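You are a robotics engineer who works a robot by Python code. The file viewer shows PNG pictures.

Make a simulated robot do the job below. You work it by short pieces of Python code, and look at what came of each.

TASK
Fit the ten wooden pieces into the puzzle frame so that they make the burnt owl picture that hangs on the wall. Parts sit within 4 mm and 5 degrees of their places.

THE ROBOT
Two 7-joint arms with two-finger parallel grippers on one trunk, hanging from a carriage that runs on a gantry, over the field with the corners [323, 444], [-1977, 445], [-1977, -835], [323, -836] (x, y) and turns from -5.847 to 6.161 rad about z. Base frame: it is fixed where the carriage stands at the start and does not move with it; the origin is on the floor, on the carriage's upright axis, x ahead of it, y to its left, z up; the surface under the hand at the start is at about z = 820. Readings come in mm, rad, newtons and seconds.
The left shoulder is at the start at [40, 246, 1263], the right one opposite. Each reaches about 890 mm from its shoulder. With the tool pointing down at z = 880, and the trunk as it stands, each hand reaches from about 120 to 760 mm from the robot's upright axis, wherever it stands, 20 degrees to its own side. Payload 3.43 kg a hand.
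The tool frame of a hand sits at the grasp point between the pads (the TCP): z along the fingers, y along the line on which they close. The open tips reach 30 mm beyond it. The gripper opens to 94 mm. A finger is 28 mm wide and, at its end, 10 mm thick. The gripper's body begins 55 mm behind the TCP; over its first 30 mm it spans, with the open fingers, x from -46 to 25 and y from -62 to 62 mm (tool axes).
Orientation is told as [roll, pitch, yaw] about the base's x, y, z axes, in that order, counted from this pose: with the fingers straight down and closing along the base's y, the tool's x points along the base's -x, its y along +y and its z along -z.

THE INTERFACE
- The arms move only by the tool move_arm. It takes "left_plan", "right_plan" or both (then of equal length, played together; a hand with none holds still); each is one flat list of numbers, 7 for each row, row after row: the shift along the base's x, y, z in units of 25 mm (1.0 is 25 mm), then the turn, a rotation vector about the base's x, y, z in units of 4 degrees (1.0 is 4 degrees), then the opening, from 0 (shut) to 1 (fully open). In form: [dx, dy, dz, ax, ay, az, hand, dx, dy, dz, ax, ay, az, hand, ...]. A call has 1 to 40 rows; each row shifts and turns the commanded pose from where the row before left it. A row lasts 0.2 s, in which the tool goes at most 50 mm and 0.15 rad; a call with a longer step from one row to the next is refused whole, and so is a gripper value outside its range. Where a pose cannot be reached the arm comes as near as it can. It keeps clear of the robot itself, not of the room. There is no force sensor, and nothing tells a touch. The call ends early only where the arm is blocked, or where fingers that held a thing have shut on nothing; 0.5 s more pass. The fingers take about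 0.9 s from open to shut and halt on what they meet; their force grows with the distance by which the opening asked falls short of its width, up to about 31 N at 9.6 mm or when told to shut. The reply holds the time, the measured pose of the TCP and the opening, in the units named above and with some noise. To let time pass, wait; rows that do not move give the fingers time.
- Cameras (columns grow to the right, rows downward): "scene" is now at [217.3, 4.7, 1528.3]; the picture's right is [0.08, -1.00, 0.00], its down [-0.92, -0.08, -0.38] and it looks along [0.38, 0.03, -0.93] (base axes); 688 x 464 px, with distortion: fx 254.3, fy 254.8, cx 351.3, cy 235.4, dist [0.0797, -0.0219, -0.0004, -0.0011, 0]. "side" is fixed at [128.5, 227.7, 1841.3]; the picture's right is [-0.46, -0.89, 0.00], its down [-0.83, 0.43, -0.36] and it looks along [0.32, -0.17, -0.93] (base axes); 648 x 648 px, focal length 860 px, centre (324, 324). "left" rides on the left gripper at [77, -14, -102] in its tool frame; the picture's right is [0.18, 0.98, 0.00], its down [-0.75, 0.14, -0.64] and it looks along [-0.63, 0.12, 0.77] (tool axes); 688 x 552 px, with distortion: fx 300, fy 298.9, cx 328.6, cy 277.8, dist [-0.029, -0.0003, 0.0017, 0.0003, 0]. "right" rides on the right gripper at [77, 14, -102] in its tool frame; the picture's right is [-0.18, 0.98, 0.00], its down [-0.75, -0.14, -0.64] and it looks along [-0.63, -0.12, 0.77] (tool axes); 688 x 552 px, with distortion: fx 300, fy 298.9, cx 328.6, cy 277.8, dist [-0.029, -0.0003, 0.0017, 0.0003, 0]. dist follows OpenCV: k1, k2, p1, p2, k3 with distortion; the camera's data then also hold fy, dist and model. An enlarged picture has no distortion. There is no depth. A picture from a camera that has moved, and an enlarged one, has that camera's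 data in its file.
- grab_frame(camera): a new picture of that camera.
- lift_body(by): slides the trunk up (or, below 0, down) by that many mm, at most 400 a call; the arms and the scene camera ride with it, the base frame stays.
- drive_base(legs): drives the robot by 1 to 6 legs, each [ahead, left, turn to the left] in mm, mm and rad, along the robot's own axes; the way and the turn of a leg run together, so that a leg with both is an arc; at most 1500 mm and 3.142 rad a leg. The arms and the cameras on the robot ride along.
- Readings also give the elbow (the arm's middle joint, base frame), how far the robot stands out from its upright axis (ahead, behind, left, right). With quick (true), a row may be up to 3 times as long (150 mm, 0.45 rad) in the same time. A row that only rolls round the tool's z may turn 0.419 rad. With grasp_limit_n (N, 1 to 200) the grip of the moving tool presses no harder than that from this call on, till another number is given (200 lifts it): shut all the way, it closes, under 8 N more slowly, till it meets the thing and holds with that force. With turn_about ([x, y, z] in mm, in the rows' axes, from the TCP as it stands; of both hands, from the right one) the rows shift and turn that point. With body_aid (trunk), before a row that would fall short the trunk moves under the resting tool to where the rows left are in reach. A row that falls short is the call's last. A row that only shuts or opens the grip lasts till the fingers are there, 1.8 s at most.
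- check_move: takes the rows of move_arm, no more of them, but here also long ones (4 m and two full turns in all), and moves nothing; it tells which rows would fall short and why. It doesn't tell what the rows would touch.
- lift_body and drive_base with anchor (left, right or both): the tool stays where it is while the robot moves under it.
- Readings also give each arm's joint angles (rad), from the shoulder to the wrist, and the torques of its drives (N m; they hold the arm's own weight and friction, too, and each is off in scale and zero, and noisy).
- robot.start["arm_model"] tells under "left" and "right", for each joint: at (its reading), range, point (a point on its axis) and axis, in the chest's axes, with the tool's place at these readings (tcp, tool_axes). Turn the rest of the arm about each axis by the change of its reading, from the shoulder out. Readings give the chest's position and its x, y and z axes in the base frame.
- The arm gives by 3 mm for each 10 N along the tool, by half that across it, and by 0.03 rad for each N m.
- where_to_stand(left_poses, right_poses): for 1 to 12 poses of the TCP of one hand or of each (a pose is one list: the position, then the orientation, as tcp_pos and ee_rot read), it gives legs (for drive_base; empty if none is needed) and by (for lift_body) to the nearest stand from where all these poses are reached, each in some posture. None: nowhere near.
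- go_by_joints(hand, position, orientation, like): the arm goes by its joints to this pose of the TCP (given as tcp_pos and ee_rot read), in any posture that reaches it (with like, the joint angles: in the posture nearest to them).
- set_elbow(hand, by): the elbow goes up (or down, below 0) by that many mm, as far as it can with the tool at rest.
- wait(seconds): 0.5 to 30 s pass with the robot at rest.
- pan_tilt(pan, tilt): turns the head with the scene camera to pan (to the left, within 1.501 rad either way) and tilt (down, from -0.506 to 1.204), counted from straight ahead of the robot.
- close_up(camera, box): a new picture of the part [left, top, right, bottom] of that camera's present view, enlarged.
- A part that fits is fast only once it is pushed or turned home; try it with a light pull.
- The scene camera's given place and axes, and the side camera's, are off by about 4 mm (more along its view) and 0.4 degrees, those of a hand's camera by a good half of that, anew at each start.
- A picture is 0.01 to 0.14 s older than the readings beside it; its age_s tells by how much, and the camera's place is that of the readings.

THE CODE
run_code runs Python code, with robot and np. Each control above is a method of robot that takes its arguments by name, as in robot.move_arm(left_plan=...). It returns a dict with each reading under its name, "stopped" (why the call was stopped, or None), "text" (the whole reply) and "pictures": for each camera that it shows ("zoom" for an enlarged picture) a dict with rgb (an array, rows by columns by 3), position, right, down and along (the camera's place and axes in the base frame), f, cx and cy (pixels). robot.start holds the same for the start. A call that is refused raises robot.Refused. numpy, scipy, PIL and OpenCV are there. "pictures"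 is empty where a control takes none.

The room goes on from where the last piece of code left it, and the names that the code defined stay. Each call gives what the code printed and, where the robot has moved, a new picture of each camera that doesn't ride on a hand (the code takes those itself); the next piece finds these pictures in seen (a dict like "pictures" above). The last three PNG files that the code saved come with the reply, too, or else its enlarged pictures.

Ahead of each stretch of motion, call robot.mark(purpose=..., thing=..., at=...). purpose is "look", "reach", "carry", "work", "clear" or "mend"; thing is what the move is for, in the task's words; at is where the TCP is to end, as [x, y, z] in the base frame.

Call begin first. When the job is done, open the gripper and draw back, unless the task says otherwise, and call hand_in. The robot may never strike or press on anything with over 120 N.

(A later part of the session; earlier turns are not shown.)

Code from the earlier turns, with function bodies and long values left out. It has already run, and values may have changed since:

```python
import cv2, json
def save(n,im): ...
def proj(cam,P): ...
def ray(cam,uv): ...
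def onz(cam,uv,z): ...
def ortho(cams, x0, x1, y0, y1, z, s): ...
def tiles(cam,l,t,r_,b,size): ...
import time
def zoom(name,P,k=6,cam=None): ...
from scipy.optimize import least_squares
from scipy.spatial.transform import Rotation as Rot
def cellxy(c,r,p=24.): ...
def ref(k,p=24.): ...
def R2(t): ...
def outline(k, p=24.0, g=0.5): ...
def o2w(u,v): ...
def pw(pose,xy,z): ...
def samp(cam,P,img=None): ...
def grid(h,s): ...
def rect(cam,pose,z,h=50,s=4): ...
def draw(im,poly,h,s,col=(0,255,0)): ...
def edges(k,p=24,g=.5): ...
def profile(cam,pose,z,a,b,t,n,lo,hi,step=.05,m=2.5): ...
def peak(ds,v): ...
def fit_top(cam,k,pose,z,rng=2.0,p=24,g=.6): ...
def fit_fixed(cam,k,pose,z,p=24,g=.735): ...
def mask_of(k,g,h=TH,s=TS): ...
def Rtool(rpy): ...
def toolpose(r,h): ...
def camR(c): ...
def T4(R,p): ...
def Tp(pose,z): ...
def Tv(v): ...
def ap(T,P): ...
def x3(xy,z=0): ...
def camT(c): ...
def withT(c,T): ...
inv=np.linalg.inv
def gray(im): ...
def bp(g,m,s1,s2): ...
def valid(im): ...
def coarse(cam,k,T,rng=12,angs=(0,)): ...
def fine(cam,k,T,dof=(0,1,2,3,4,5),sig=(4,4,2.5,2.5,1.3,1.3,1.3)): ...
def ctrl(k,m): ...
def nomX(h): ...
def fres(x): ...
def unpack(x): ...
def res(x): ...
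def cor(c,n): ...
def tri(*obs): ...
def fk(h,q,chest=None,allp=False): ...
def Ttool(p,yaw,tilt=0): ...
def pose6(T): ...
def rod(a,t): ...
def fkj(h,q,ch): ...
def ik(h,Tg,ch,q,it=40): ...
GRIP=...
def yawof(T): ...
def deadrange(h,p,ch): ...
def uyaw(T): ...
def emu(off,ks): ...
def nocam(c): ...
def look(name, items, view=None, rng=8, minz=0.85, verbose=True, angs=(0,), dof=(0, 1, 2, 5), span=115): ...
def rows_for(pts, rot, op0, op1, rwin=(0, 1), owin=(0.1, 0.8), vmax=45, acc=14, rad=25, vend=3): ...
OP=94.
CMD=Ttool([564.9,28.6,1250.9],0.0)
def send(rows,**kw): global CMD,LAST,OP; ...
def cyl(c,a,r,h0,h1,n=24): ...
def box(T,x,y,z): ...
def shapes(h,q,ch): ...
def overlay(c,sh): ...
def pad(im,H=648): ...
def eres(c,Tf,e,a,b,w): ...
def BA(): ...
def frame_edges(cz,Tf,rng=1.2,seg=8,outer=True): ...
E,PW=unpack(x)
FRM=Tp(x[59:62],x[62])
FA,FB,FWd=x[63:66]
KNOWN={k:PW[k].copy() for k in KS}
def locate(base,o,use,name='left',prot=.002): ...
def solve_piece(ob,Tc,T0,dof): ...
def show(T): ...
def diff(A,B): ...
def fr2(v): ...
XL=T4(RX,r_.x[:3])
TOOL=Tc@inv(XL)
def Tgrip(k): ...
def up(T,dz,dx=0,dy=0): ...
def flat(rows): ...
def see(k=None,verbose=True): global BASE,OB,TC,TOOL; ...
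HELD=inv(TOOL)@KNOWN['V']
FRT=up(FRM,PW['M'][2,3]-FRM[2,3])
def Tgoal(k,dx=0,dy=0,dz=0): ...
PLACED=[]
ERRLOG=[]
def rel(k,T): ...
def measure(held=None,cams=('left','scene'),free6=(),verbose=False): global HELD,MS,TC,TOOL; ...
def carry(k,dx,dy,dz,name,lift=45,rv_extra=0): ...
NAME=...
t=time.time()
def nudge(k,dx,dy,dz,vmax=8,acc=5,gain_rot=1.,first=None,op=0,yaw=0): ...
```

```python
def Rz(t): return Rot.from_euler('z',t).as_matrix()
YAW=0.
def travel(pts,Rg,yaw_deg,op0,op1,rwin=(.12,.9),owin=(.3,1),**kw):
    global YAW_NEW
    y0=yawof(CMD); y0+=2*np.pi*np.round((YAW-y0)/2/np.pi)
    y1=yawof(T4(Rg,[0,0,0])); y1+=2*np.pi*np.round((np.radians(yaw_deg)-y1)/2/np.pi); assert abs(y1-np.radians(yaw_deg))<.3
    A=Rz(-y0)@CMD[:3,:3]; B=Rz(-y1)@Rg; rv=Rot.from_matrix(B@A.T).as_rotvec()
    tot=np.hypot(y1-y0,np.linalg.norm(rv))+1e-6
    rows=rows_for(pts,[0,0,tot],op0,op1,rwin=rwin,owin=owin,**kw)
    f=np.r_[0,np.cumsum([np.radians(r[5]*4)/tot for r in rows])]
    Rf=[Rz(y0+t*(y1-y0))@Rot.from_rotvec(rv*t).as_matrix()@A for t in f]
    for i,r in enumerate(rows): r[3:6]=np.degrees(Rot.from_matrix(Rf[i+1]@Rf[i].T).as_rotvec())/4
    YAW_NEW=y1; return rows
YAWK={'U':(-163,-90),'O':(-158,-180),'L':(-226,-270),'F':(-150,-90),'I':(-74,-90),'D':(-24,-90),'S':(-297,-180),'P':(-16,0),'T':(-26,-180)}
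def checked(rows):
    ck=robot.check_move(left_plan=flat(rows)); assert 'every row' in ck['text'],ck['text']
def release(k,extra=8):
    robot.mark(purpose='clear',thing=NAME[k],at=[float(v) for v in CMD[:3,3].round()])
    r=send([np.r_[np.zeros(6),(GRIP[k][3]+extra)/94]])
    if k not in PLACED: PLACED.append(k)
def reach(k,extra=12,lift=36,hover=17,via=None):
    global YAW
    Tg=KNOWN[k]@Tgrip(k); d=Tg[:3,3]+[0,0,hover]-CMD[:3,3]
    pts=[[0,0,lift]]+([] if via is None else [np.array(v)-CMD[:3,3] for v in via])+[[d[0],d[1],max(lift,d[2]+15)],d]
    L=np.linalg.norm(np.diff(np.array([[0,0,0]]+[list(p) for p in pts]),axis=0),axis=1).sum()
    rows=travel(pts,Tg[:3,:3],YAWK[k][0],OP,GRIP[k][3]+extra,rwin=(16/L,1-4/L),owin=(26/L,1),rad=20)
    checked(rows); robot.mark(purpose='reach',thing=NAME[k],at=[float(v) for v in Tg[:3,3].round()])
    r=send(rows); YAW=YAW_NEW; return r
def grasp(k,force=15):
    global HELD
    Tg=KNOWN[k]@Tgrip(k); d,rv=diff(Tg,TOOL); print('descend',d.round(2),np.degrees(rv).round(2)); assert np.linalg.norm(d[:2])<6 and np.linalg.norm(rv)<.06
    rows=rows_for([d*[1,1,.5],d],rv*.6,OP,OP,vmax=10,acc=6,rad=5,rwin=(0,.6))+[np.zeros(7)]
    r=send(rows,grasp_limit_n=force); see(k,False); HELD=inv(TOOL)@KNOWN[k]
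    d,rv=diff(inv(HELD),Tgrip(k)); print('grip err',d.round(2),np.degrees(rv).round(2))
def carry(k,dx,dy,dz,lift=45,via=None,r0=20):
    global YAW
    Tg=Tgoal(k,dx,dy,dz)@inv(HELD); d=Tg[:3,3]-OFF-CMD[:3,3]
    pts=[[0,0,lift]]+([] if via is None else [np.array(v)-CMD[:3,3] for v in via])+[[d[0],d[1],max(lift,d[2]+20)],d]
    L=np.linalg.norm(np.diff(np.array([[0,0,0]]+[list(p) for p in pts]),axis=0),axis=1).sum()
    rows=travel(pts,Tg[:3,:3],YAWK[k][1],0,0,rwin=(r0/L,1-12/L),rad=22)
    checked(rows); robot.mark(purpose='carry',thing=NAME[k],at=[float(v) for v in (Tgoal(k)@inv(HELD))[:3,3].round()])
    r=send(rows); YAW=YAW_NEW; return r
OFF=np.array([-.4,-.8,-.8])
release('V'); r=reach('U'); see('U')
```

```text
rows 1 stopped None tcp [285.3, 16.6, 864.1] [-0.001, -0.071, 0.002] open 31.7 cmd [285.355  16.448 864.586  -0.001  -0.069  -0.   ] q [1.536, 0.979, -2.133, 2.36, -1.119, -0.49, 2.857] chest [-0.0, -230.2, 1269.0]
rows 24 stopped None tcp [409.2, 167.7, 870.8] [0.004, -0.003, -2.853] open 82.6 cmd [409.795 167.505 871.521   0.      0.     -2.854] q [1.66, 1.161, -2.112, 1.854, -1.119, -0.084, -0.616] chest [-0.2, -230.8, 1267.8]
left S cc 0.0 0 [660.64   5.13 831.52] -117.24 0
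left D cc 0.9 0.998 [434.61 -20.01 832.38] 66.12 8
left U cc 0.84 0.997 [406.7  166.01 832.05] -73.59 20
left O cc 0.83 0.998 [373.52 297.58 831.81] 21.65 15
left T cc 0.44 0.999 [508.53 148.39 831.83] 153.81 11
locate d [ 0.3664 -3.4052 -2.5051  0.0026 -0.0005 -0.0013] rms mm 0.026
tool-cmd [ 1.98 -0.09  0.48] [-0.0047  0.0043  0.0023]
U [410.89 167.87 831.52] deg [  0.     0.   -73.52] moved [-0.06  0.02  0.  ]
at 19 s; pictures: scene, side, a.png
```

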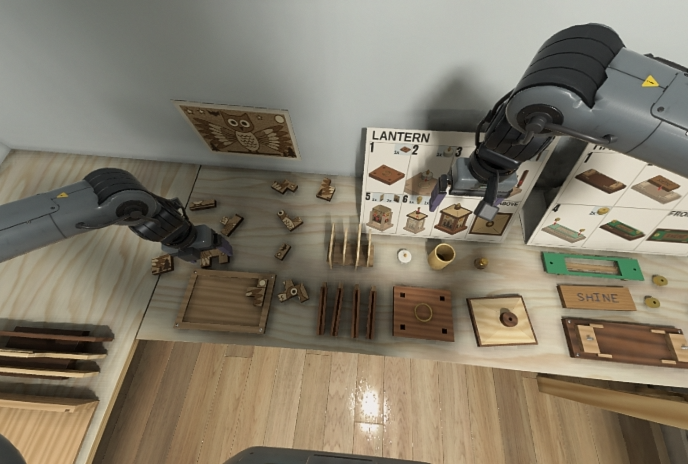

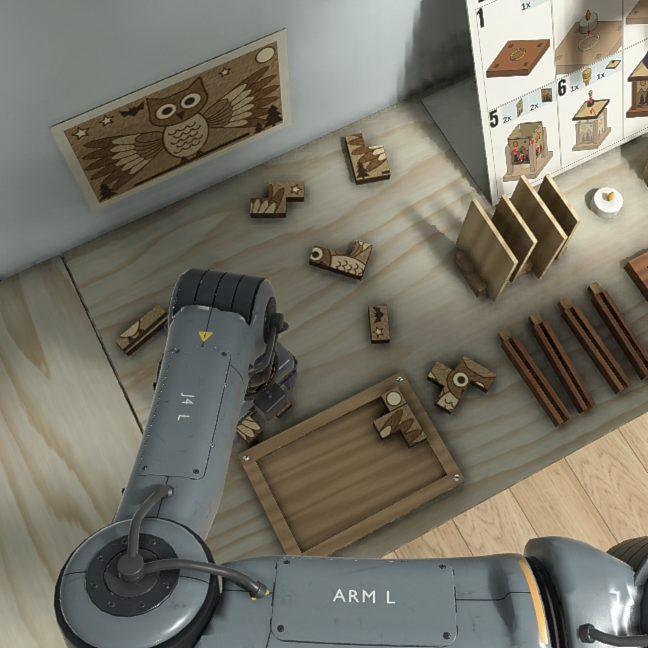

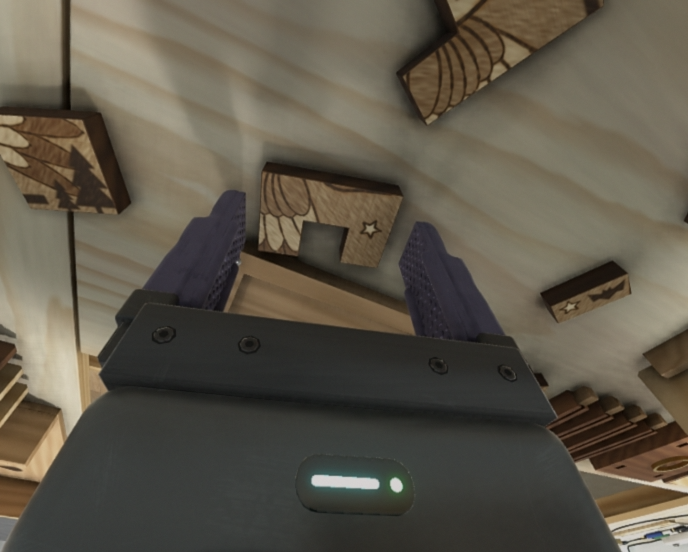

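```python
# split the left camera's offset into a mount part and a map part, now that it has looked from the opposite side
dw=TC[:3,3]-(camT(BASE)@E['left'])[:3,3]; dw[2]=0; print(dw)
WOFF=dw/2; E['left']=E['left']@Tv(np.r_[TC[:3,:3].T@(dw/2),0.0013,0,0])
_camT=camT
def camT(c):
    T=_camT(c)
    if c['position'][2]<1400 and c['position'][1]>-330: T[:3,3]+=WOFF
    return T
grasp('U')
assert abs(LAST['left_opening']-71)<2.5
r=carry('U',0,2,18); measure('U',cams=('left','scene'))
```

```text
[3.92524498 1.58731653 0.        ]
descend [ -2.04   0.11 -17.48] [ 0.27 -0.24 -0.13]
rows 4 stopped None tcp [406.2, 169.4, 853.5] [0.005, 0.004, -2.86] open 71.3 cmd [407.751 167.616 854.043  -0.002   0.003  -2.855] q [1.618, 1.157, -2.121, 1.84, -1.072, -0.11, -0.639] chest [-0.3, -230.7, 1267.8]
locate d [ 0.3061 -0.3794 -0.629   0.0004 -0.0009 -0.0011] rms mm 0.017
tool-cmd [0.91 0.72 0.44] [-0.0055 -0.0014 -0.0051]
U [410.55 168.58 831.52] deg [  0.     0.   -73.82] moved [-0.33  0.71  0.  ]
grip err [-0.29 -0.68 -0.04] [ 0.18 -0.21 -0.07]
rows 13 stopped None tcp [316.8, 56.9, 880.3] [0.006, 0.003, -1.573] open 70.8 cmd [318.109  55.555 881.243   0.004   0.003  -1.572] q [1.552, 1.1, -2.019, 2.267, -1.208, -0.304, 1.115] chest [-0.3, -230.7, 1267.4]
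left  L16:0.02 U20:0.00 edges37:0.07 edges26:0.03
scene  D8:0.03 F20:0.02 V12:0.01 T16:0.01 M4:0.07 edges55:0.03 edges57:0.03
tool-cmd [-0.46  1.36 -0.55] [-0.003  -0.0017 -0.0006]
  V off goal [-0.15 -0.07 -0.   -0.    0.    0.06]
  U off goal [-0.05  4.23 18.48 -0.17 -0.1  -0.04]
  slip [ 0.14 -0.03 -0.23] [-0.   -0.    0.01]
  lowest tip over rim 20.32
at 23 s; pictures: scene, side, a.png
```

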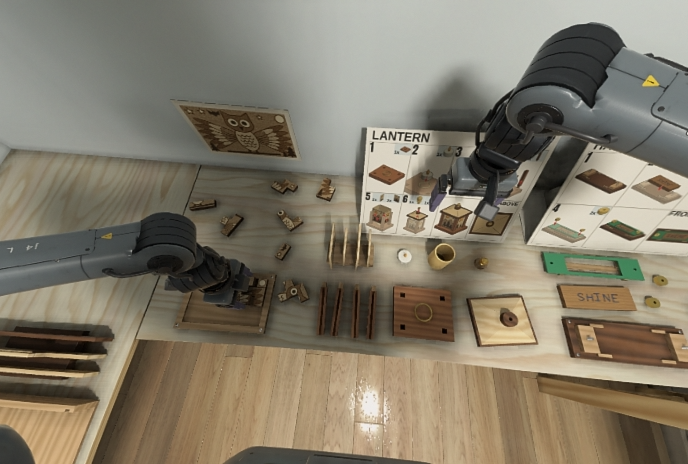

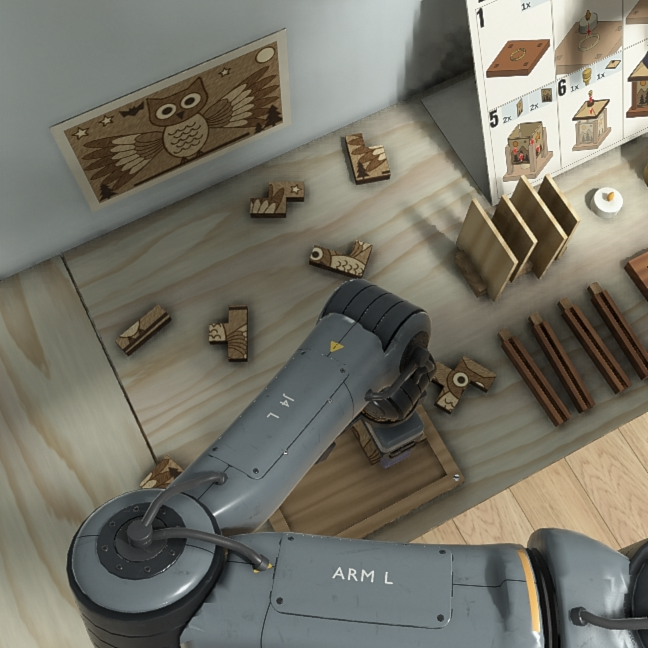

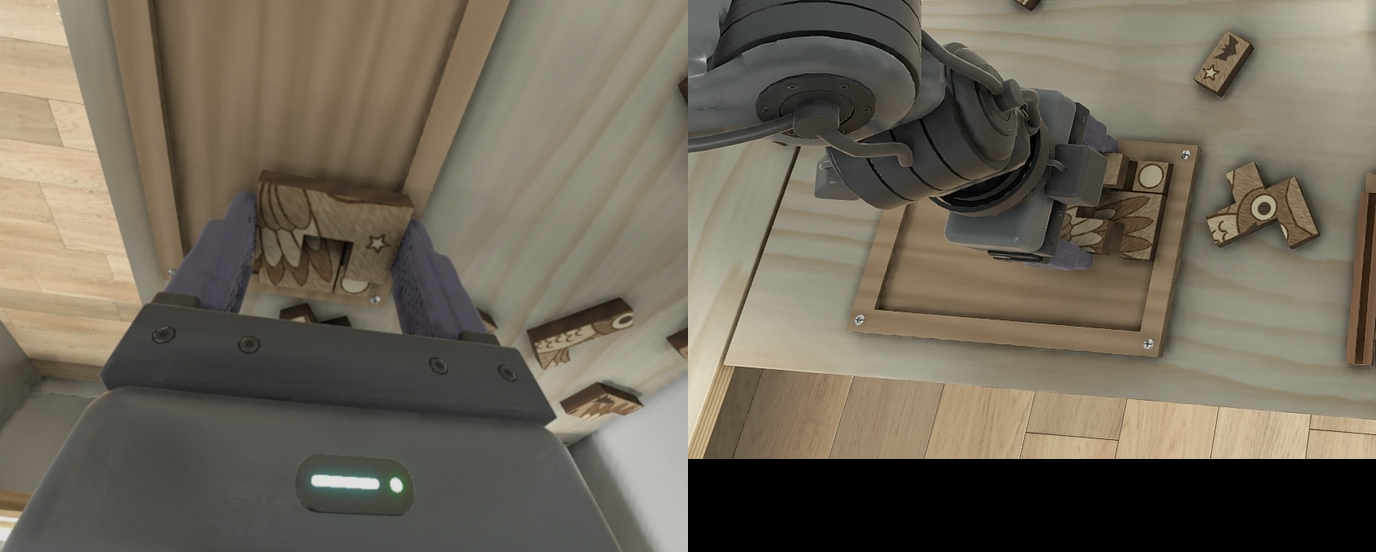

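```python
r=send(nudge('U',-.15,2.5,7.0,gain_rot=0)); measure('U',cams=('left',))
```

```text
nudge [ -0.1   -1.73 -11.48] [0. 0. 0.]
rows 3 stopped None tcp [316.5, 54.7, 869.4] [0.005, 0.0, -1.575] open 70.8 cmd [318.01   53.828 869.763   0.004   0.003  -1.572] q [1.525, 1.086, -2.026, 2.243, -1.183, -0.323, 1.098] chest [-0.3, -230.7, 1267.4]
left  V12:0.01 M4:0.02 U20:0.00 edges36:0.07 edges23:0.02
tool-cmd [0.3  2.1  0.14] [-0.0025 -0.0017 -0.0024]
  V off goal [ 0.25 -0.05 -0.    0.   -0.   -0.43]
  U off goal [ 0.62  3.26  7.7  -0.15 -0.1  -0.15]
  slip [ 0.    0.   -0.01] [-0. -0. -0.]
  lowest tip over rim 9.52
at 24 s; pictures: scene, side, a.png
```

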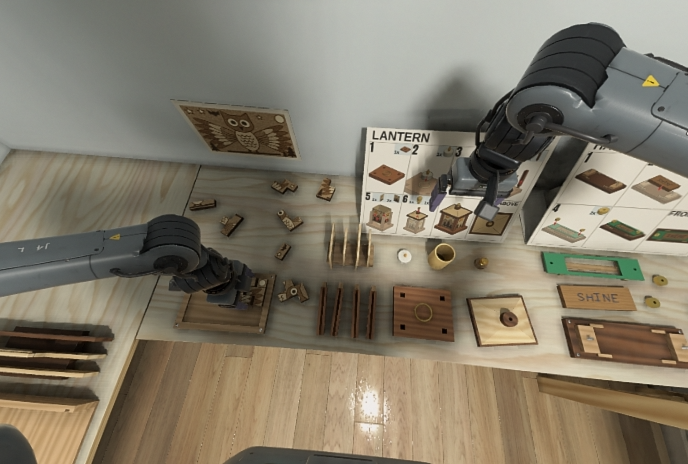

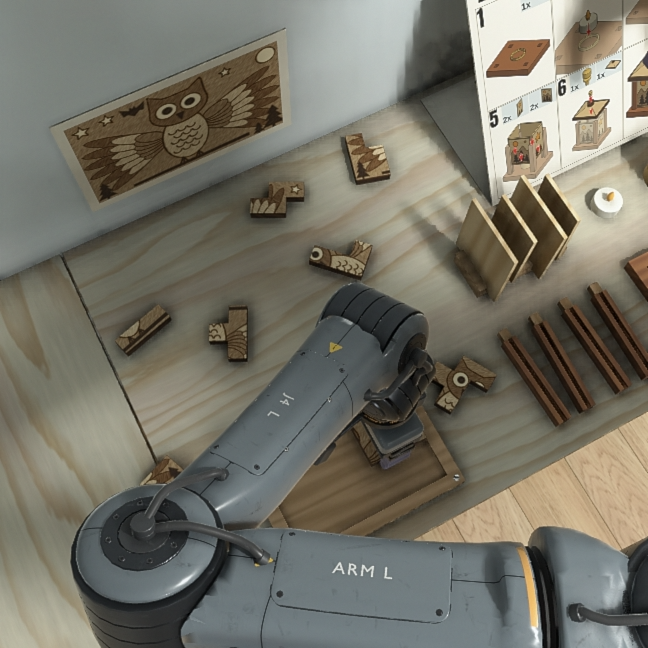

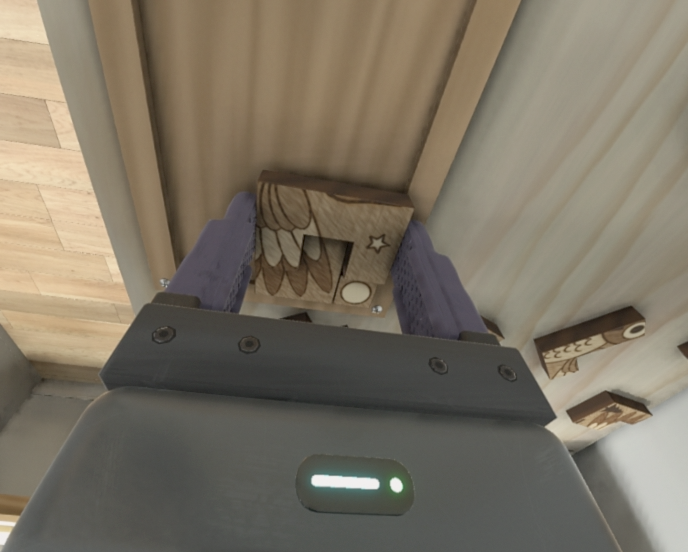

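```python
r=send(nudge('U',-.1,1.2,1.8,gain_rot=0,vmax=2.5,first=2)); measure('U',cams=('left',))
```

```text
nudge [-0.72 -2.06 -5.9 ] [0. 0. 0.]
rows 3 stopped None tcp [316.7, 53.4, 864.0] [0.005, 0.0, -1.575] open 70.8 cmd [317.293  51.766 863.865   0.004   0.003  -1.572] q [1.51, 1.073, -2.028, 2.234, -1.171, -0.335, 1.1] chest [-0.3, -230.8, 1267.4]
left  V12:0.01 M4:0.02 U20:0.00 edges37:0.10 edges22:0.02
tool-cmd [0.53 1.17 0.4 ] [-0.0027 -0.0021 -0.0024]
  V off goal [ 0.23 -0.08 -0.    0.    0.   -0.45]
  U off goal [ 0.14  0.27  2.07 -0.15 -0.12 -0.14]
  slip [ 0. -0. -0.] [-0. -0.  0.]
  lowest tip over rim 3.87
at 25 s; pictures: scene, side, a.png
```

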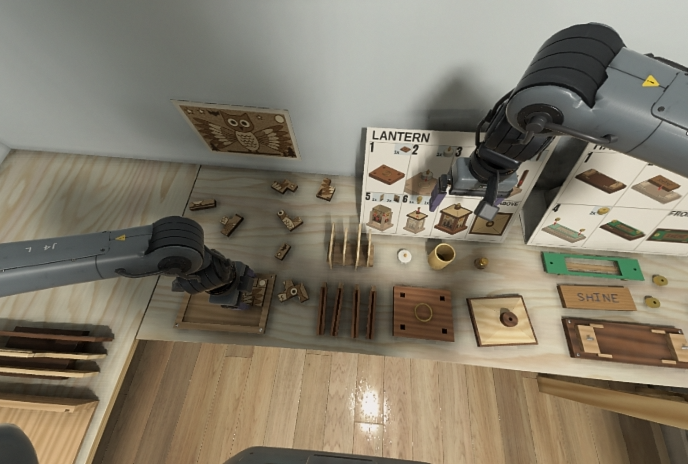

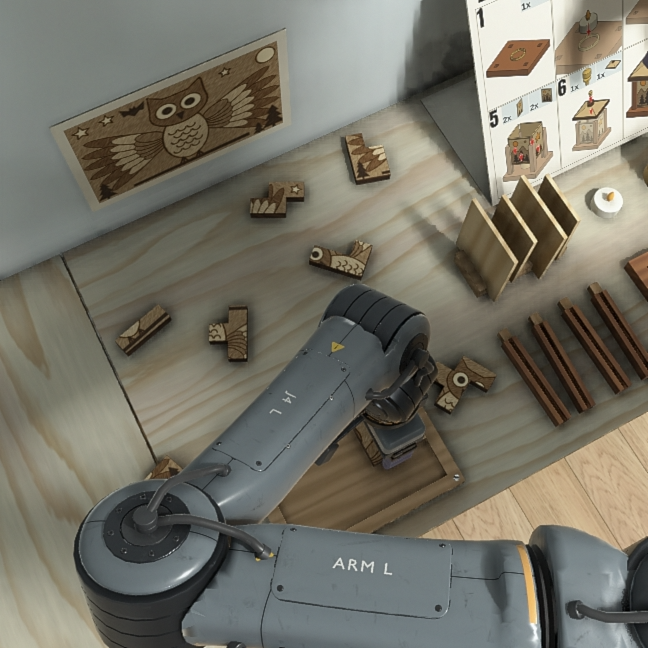

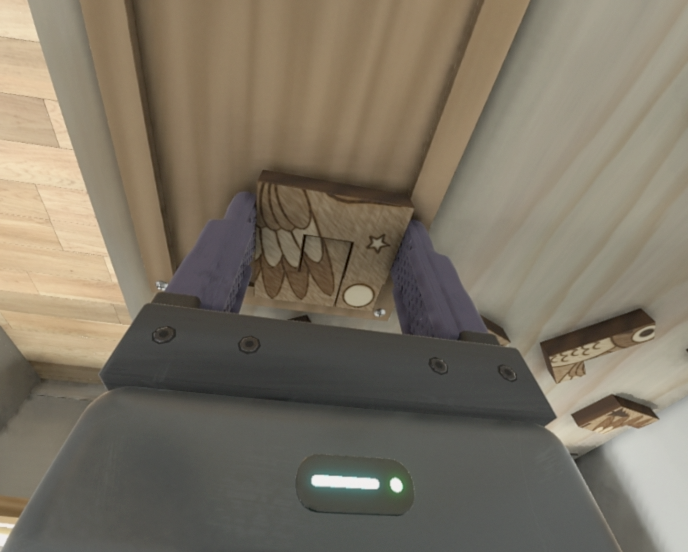

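```python
r=send(nudge('U',.45,-.5,0.0,gain_rot=.5)); measure('U',cams=('left',))
e=rel('U',KNOWN['U'])
if e[2]<.8 and abs(e[0]-.3)<.5 and e[1]<.2:
    release('U'); r=reach('O'); see('O')
```

```text
nudge [ 0.33 -0.8  -2.07] [0.08 0.06 0.07]
rows 1 stopped None tcp [316.4, 51.9, 862.9] [0.007, 0.002, -1.574] open 70.8 cmd [317.625  50.969 861.797   0.003   0.004  -1.571] q [1.506, 1.068, -2.028, 2.232, -1.169, -0.34, 1.101] chest [-0.2, -230.7, 1267.4]
left  V12:0.01 M4:0.02 U20:0.00 edges35:0.10 edges22:0.01
tool-cmd [0.26 1.17 1.19] [-0.0032 -0.0037 -0.0035]
  V off goal [ 0.23 -0.13 -0.    0.   -0.   -0.35]
  U off goal [ 0.22 -0.52  0.79 -0.11 -0.15 -0.14]
  slip [-0.  0. -0.] [-0. -0. -0.]
  lowest tip over rim 2.55
rows 1 stopped None tcp [316.4, 51.9, 862.8] [0.009, 0.002, -1.574] open 78.7 cmd [317.625  50.969 861.797   0.003   0.004  -1.571] q [1.504, 1.072, -2.028, 2.234, -1.168, -0.342, 1.1] chest [-0.2, -230.8, 1267.3]
rows 12 stopped None tcp [376.1, 301.4, 871.7] [0.004, 0.004, -2.763] open 58.7 cmd [377.615 299.443 871.521   0.      0.     -2.761] q [1.581, 1.421, -2.004, 1.688, -1.147, -0.045, -0.932] chest [-0.9, -232.1, 1268.1]
left O cc 0.91 0.993 [378.61 300.03 832.29] 21.71 16
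locate d [-0.0641  0.3888  1.3066 -0.0001  0.0004 -0.0007] rms mm 0.005
tool-cmd [1.16 1.12 0.08] [-0.0009 -0.003  -0.0018]
O [377.61 299.44 831.52] deg [ 0.    0.   21.76] moved [0. 0. 0.]
at 29 s; pictures: scene, side, a.png
```

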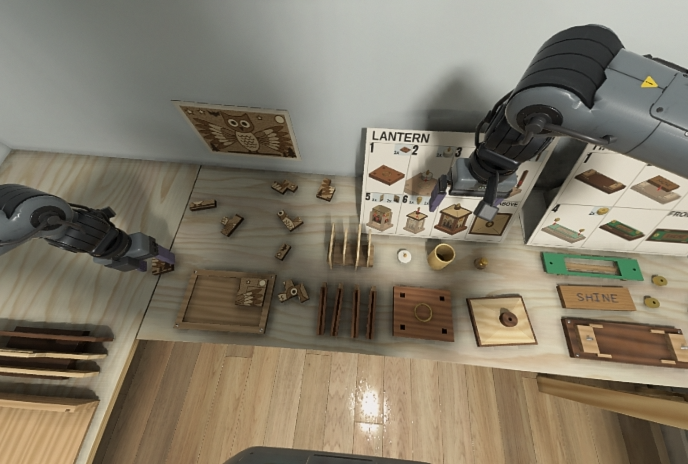

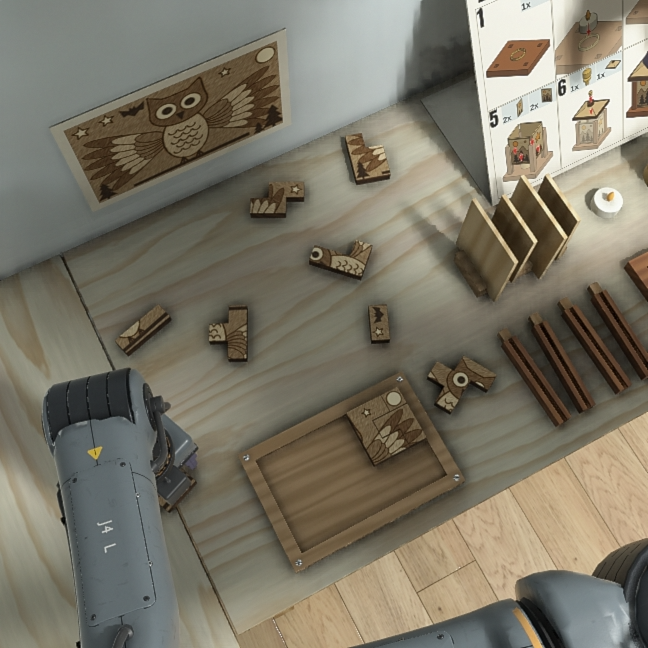

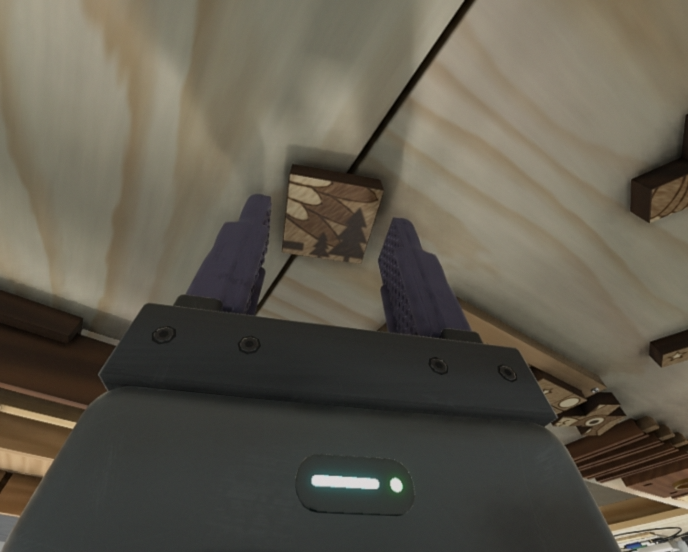

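```python
measure(None,cams=('side','scene'),free6=PLACED)
grasp('O')
assert abs(LAST['left_opening']-47)<2.5
OFF=np.array([0,1.0,-.3])
r=carry('O',0,2,17.5); measure('O',cams=('left','scene'))
```

```text
side  D8:0.01 F20:0.02 U20:0.03 V12:0.02 T16:0.02 M4:0.03 edges46:0.01 edges47:0.03
scene  D8:0.03 F20:0.02 U20:0.03 V12:0.01 T16:0.01 M4:0.06 edges97:0.04 edges98:0.04
  V off goal [ 0.25 -0.12  0.01  0.05  0.01 -0.33]
  U off goal [ 0.24 -0.57 -0.05 -0.07 -0.11 -0.05]
descend [ -1.16  -1.12 -17.08] [0.05 0.17 0.08]
rows 4 stopped None tcp [375.7, 298.8, 853.2] [0.0, 0.002, -2.762] open 46.5 cmd [376.453 298.321 854.436  -0.001  -0.001  -2.761] q [1.641, 1.389, -2.131, 1.676, -1.079, -0.037, -0.916] chest [-0.2, -230.4, 1267.0]
locate d [-1.8841 -0.3275  0.3158  0.0001 -0.0003 -0.0002] rms mm 0.002
tool-cmd [1.35 1.47 0.07] [-0.0019 -0.005  -0.001 ]
O [377.62 299.44 831.52] deg [ 0.    0.   21.75] moved [ 0. -0.  0.]
grip err [ 0.3   0.25 -0.01] [-0.14 -0.14  0.02]
rows 11 stopped None tcp [257.4, 29.8, 882.5] [0.002, 0.004, 3.138] open 46.5 cmd [258.306  29.488 880.267   0.002   0.002  -3.141] q [1.545, 1.059, -2.093, 2.438, -1.206, -0.419, -0.269] chest [-0.3, -230.4, 1267.1]
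left  F20:0.04 U17:0.02 V12:0.01 M4:0.04 O16:0.00 edges31:0.06 edges11:0.02
scene  D8:0.03 F20:0.03 T16:0.02 M4:0.05 edges35:0.10 edges35:0.05
tool-cmd [ 2.16 -0.55  0.84] [ 0.0015 -0.0008 -0.0043]
  V off goal [ 0.26 -0.14 -0.    0.   -0.   -0.37]
  U off goal [ 0.2  -0.58  0.01 -0.    0.   -0.06]
  O off goal [ 2.15  0.49 18.61  0.08 -0.05 -0.23]
  slip [-0.03 -0.    0.04] [ 0.    0.   -0.02]
  lowest tip over rim 20.88
at 35 s; pictures: scene, side, a.png
```

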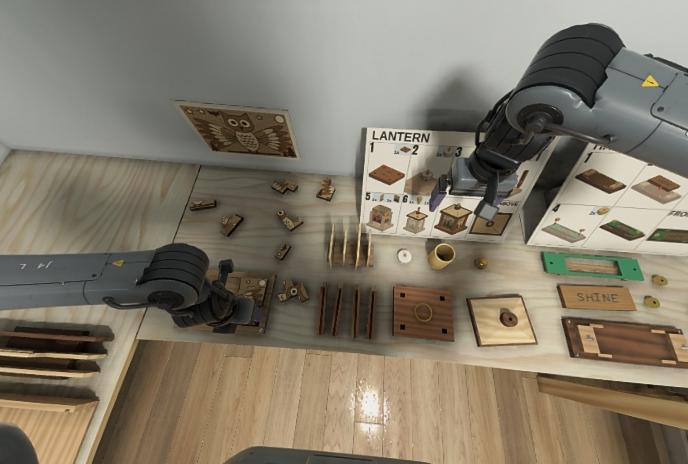

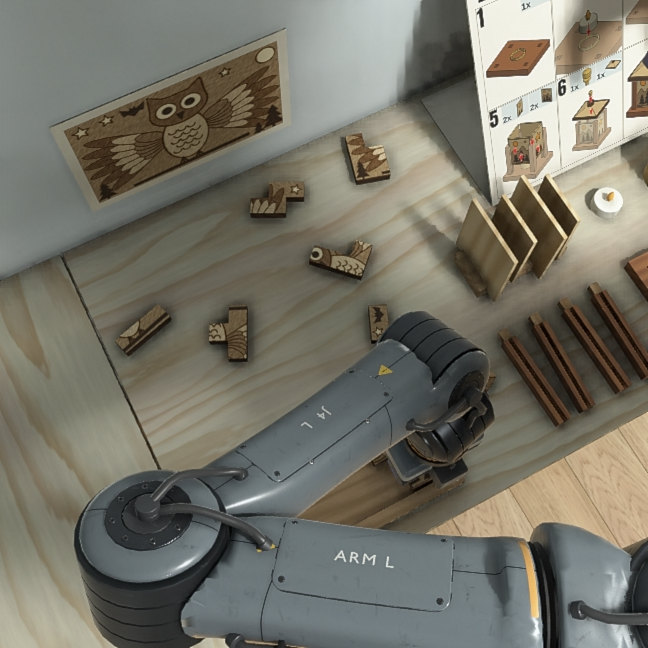

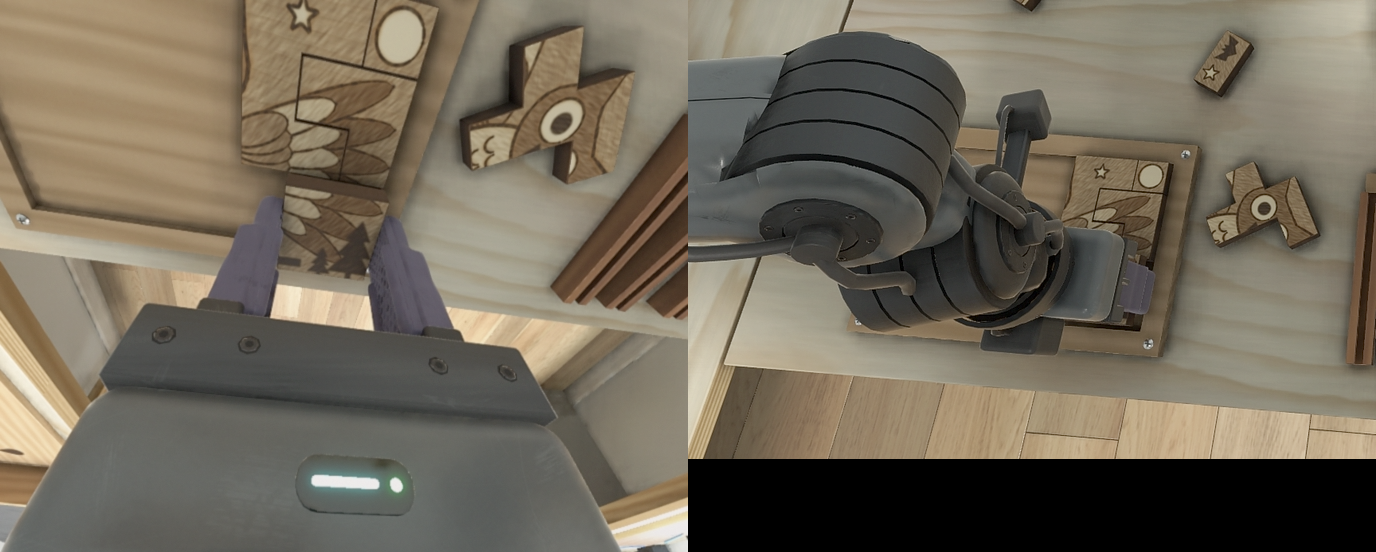

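```python
r=send(nudge('O',-.5,1.2,6.8,gain_rot=.5,vmax=3.5,first=2)); measure('O',cams=('left',))
```

```text
nudge [ -2.64   0.73 -11.81] [-0.04  0.02  0.11]
rows 4 stopped None tcp [254.2, 31.8, 868.8] [0.0, 0.004, 3.138] open 46.5 cmd [255.669  30.218 868.458   0.003   0.002  -3.139] q [1.522, 1.054, -2.121, 2.416, -1.168, -0.45, -0.298] chest [-0.3, -230.4, 1267.5]
left  F20:0.05 U16:0.01 V12:0.01 M4:0.04 O16:0.00 edges27:0.07 edges10:0.02
tool-cmd [ 2.07 -0.    0.33] [ 0.002   0.0003 -0.0064]
  V off goal [ 0.25 -0.16 -0.    0.   -0.   -0.36]
  U off goal [ 0.17 -0.62  0.    0.    0.   -0.07]
  O off goal [-0.61  1.76  6.28  0.07  0.04 -0.23]
  slip [-0.  0.  0.] [ 0.  0. -0.]
  lowest tip over rim 8.57
at 36 s; pictures: scene, side, a.png
```

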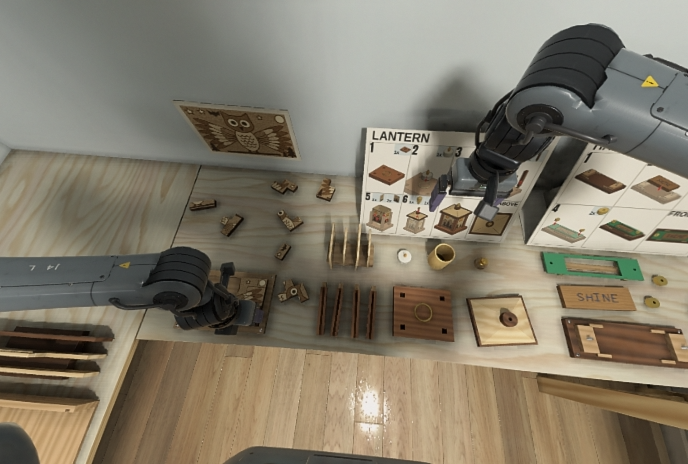

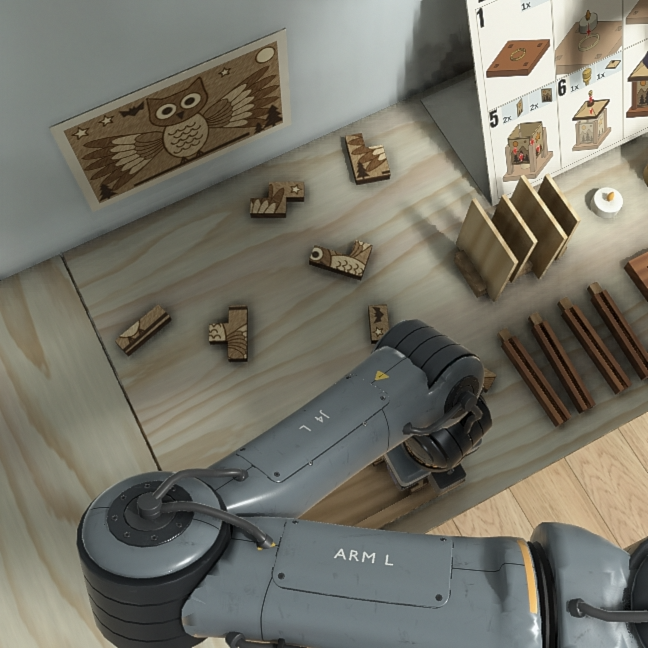

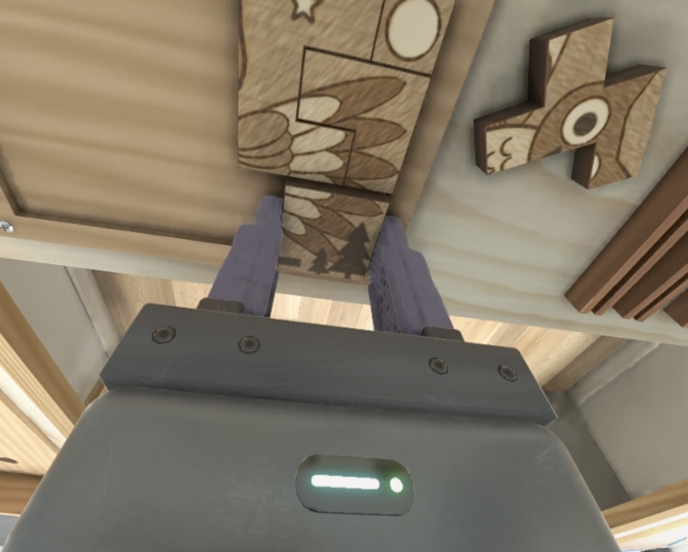

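```python
def steps(k,targets,gain_rot=.5,yaw=0):
    # one row per target (offsets from the goal)
    cur=rel(k,KNOWN[k]); rows=[]; p=cur[:3].copy(); rv=np.radians(np.r_[0,0,yaw]-cur[3:])*gain_rot
    for i,t in enumerate(targets):
        d=FRT[:3,:3]@(np.array(t,float)-p); p=np.array(t,float); w=rv if i==0 else np.zeros(3)
        d=d+np.cross(w,TOOL[:3,3]-KNOWN[k][:3,3]); rows.append(np.r_[d/25,np.degrees(w)/4,0])
    return rows
r=send(steps('O',[(.4,1.3,5.6),(.4,.7,3),(.2,-.5,0.)])); measure('O',cams=('left',))
```

```text
rows 3 stopped None tcp [255.1, 28.9, 863.9] [0.008, 0.002, -3.137] open 46.5 cmd [256.474  27.977 862.178   0.004   0.002  -3.137] q [1.504, 1.051, -2.121, 2.398, -1.145, -0.457, -0.311] chest [-0.0, -231.2, 1268.3]
left  F20:0.06 U16:0.01 V12:0.02 M4:0.07 O16:0.00 edges25:0.07 edges11:0.04
tool-cmd [2.6  0.25 0.76] [-0.0063  0.0032 -0.001 ]
  V off goal [ 0.26 -0.18 -0.    0.   -0.   -0.35]
  U off goal [ 0.18 -0.65 -0.    0.   -0.   -0.08]
  O off goal [ 0.67 -0.44  0.44 -0.44  0.19  0.19]
  slip [ 0. -0. -0.] [-0.   -0.    0.01]
  lowest tip over rim 2.49
at 37 s; pictures: scene, side, a.png
```

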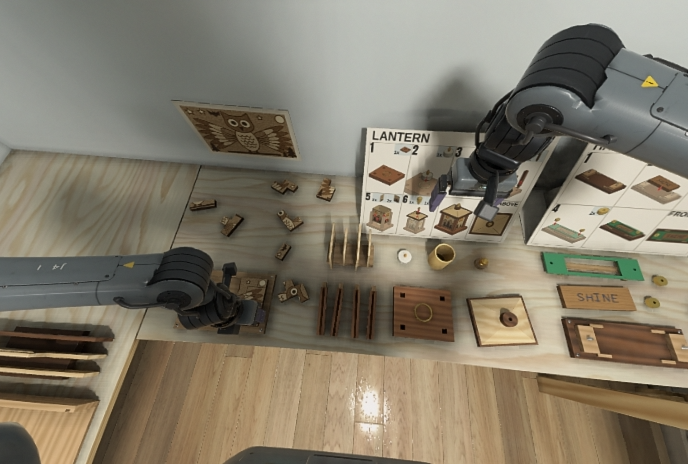

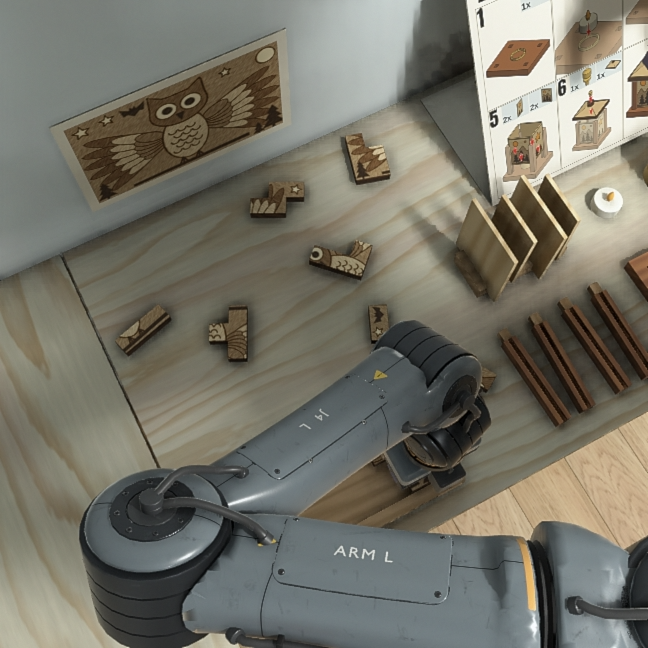

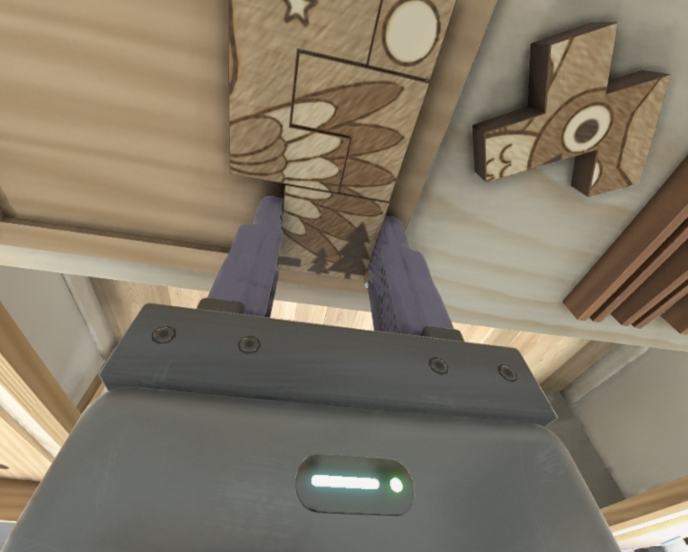

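```python
release('O'); r=reach('L'); see('L')
```

```text
rows 1 stopped None tcp [255.3, 28.5, 863.8] [0.012, -0.001, -3.137] open 55.6 cmd [256.474  27.977 862.178   0.004   0.002  -3.137] q [1.504, 1.051, -2.119, 2.396, -1.145, -0.454, -0.312] chest [-0.0, -231.4, 1268.1]
rows 11 stopped None tcp [532.5, -7.6, 871.4] [0.004, 0.0, 2.327] open 83.5 cmd [534.936  -8.538 871.521   0.      0.      2.332] q [1.609, 0.546, -2.07, 1.464, -1.096, 0.084, -1.454] chest [-1.2, -230.9, 1269.2]
left S cc 0.54 0.998 [657.23  15.95 832.18] -117.24 10
left D cc 0.19 0.238 [449.01 -13.61 830.62] 67.37 4
left L cc 0.92 0.997 [538.04 -20.49 832.29] 43.6 16
locate d [ 0.0456 -0.404   0.4852 -0.      0.0001  0.0001] rms mm 0.001
tool-cmd [ 0.81 -0.12 -0.05] [-0.0016  0.0025 -0.0055]
L [537.94 -20.52 831.52] deg [ 0.   0.  43.6] moved [-0.1  -0.02  0.  ]
at 40 s; pictures: scene, side, a.png
```

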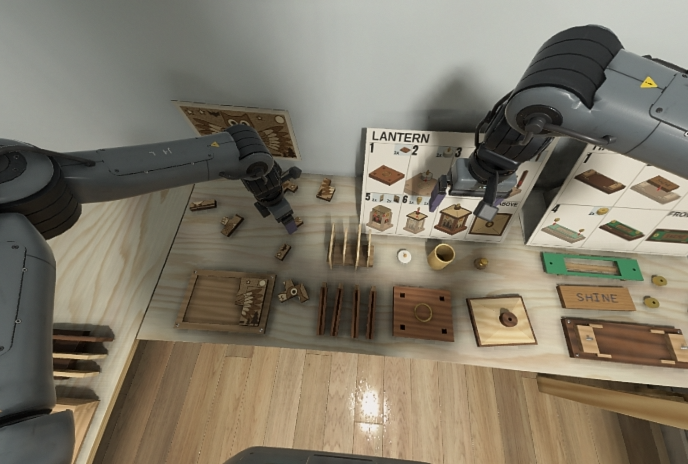

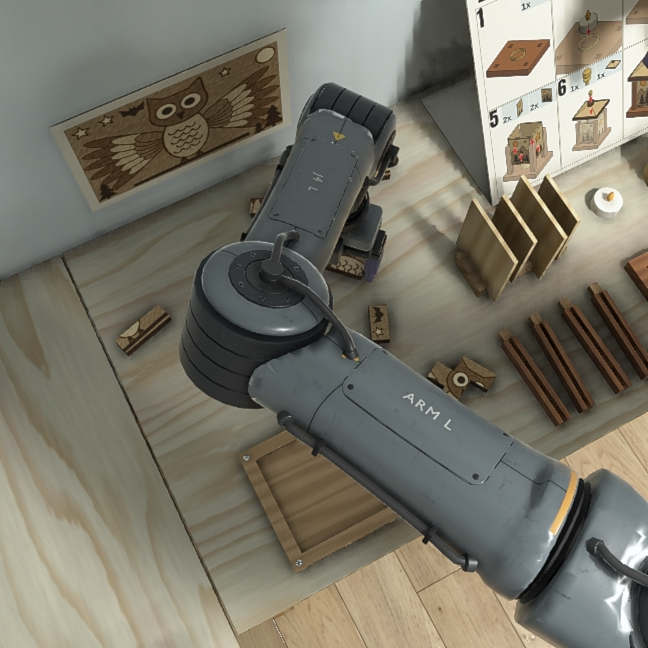

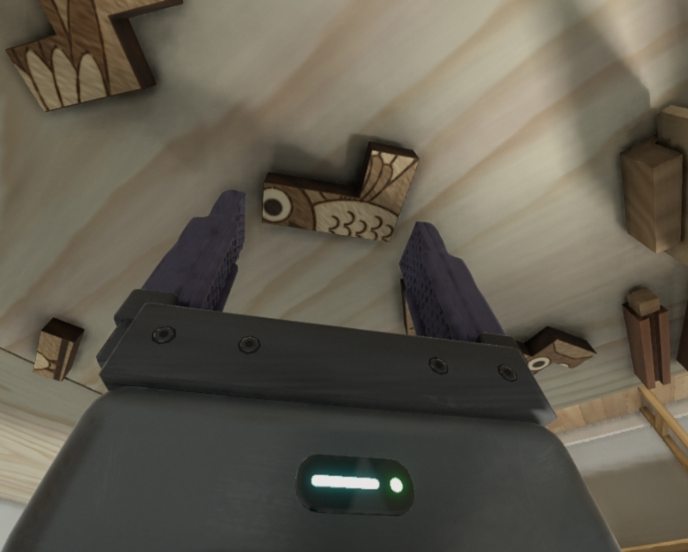

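```python
grasp('L')
assert abs(LAST['left_opening']-71)<2.5
OFF=np.array([1,-.3,0])
r=carry('L',-4,4,3); measure('L',cams=('left',))
```

```text
descend [ -0.91   0.1  -16.95] [ 0.09 -0.14  0.31]
rows 4 stopped None tcp [533.1, -6.2, 855.0] [0.002, 0.0, 2.329] open 70.7 cmd [534.024  -8.437 854.57   -0.002   0.      2.335] q [1.576, 0.532, -2.079, 1.435, -1.07, 0.072, -1.464] chest [-1.3, -230.9, 1269.1]
locate d [ 0.0553 -0.4771 -0.4112 -0.     -0.0006  0.0006] rms mm 0.006
tool-cmd [ 1.61 -0.23 -0.1 ] [-0.0043  0.0028 -0.0079]
L [538.1  -20.38 831.52] deg [ 0.   0.  43.5] moved [0.16 0.14 0.  ]
grip err [ 0.27 -0.61 -0.05] [-0.08  0.19 -0.16]
rows 11 stopped None tcp [289.5, 99.0, 865.4] [0.006, 0.0, 1.564] open 70.7 cmd [289.275  96.734 865.424   0.003   0.001   1.568] q [1.618, 1.244, -2.178, 2.279, -1.119, -0.337, -2.194] chest [-0.6, -231.3, 1268.4]
left  U20:0.00 V10:0.02 O16:0.03 L16:0.00 edges18:0.03 edges19:0.05
tool-cmd [ 1.5  -0.33 -0.62] [ 0.0029  0.0033 -0.0056]
  V off goal [ 0.34  0.45 -0.   -0.    0.   -0.3 ]
  U off goal [ 0.25  0.    0.   -0.   -0.   -0.06]
  O off goal [ 0.71  0.21 -0.   -0.    0.    0.07]
  L off goal [-3.59  3.97  2.66  0.17  0.19 -0.34]
  slip [ 0.1  -0.04 -0.29] [ 0.   -0.    0.01]
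  lowest tip over rim 4.36
at 45 s; pictures: scene, side, a.png
```

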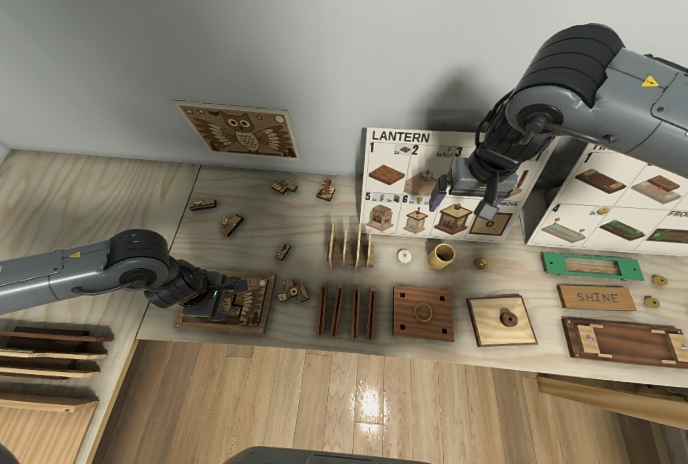

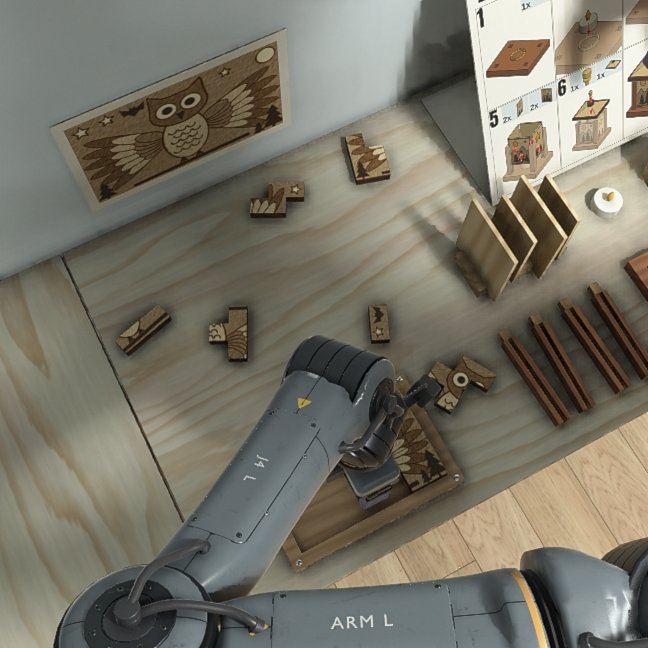

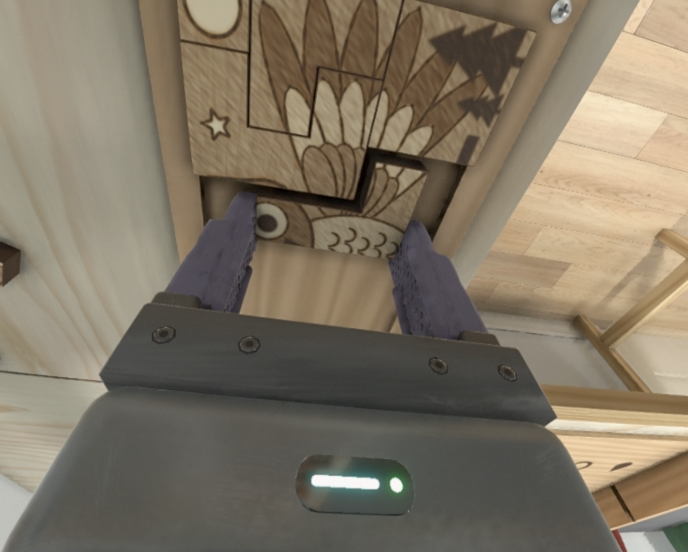

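```python
measure('L',cams=('left','scene'))
r=send(steps('L',[(-1.6,1.0,1.6),(0,-.8,0)],gain_rot=.5)); measure('L',cams=('left','scene'))
```

```text
left  U20:0.02 V10:0.05 O16:0.02 L16:0.02 edges18:0.03 edges18:0.12
scene  D8:0.03 F20:0.02 U16:0.03 V12:0.03 O16:0.02 T16:0.01 M4:0.07 L14:0.02 edges64:0.05 edges62:0.05
tool-cmd [ 1.47 -0.94 -0.67] [ 0.0029  0.0031 -0.004 ]
  V off goal [ 0.37 -0.13 -0.   -0.   -0.   -0.22]
  U off goal [ 0.29 -0.57  0.    0.    0.    0.03]
  O off goal [ 0.86 -0.47  0.01  0.    0.    0.08]
  L off goal [-3.67  3.4   2.48  0.28  0.08 -0.3 ]
  slip [-0.05  0.07  0.13] [ 0.1  -0.11  0.05]
  lowest tip over rim 4.32
rows 2 stopped None tcp [291.6, 94.1, 863.9] [0.006, 0.006, 1.568] open 70.7 cmd [292.901  92.611 862.928   0.003   0.004   1.571] q [1.609, 1.229, -2.173, 2.269, -1.107, -0.333, -2.189] chest [-0.7, -231.2, 1268.3]
left  U20:0.02 V12:0.05 O16:0.02 M3:0.09 L16:0.02 edges18:0.04 edges21:0.14
scene  D8:0.03 F20:0.02 U14:0.03 V12:0.04 O16:0.02 T16:0.01 M4:0.06 L14:0.02 edges58:0.05 edges60:0.07
tool-cmd [ 1.02 -0.86 -0.36] [-0.0011  0.0034 -0.0041]
  V off goal [ 0.37 -0.16 -0.01 -0.   -0.   -0.16]
  U off goal [ 0.35 -0.62 -0.   -0.    0.    0.06]
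  O off goal [ 0.86 -0.52  0.01 -0.   -0.   -0.01]
  L off goal [-0.42 -0.88  0.45 -0.08  0.03 -0.15]
  slip [ 0.07 -0.03 -0.09] [ 0.02 -0.01 -0.01]
  lowest tip over rim 2.1
at 46 s; pictures: scene, side, a.png
```

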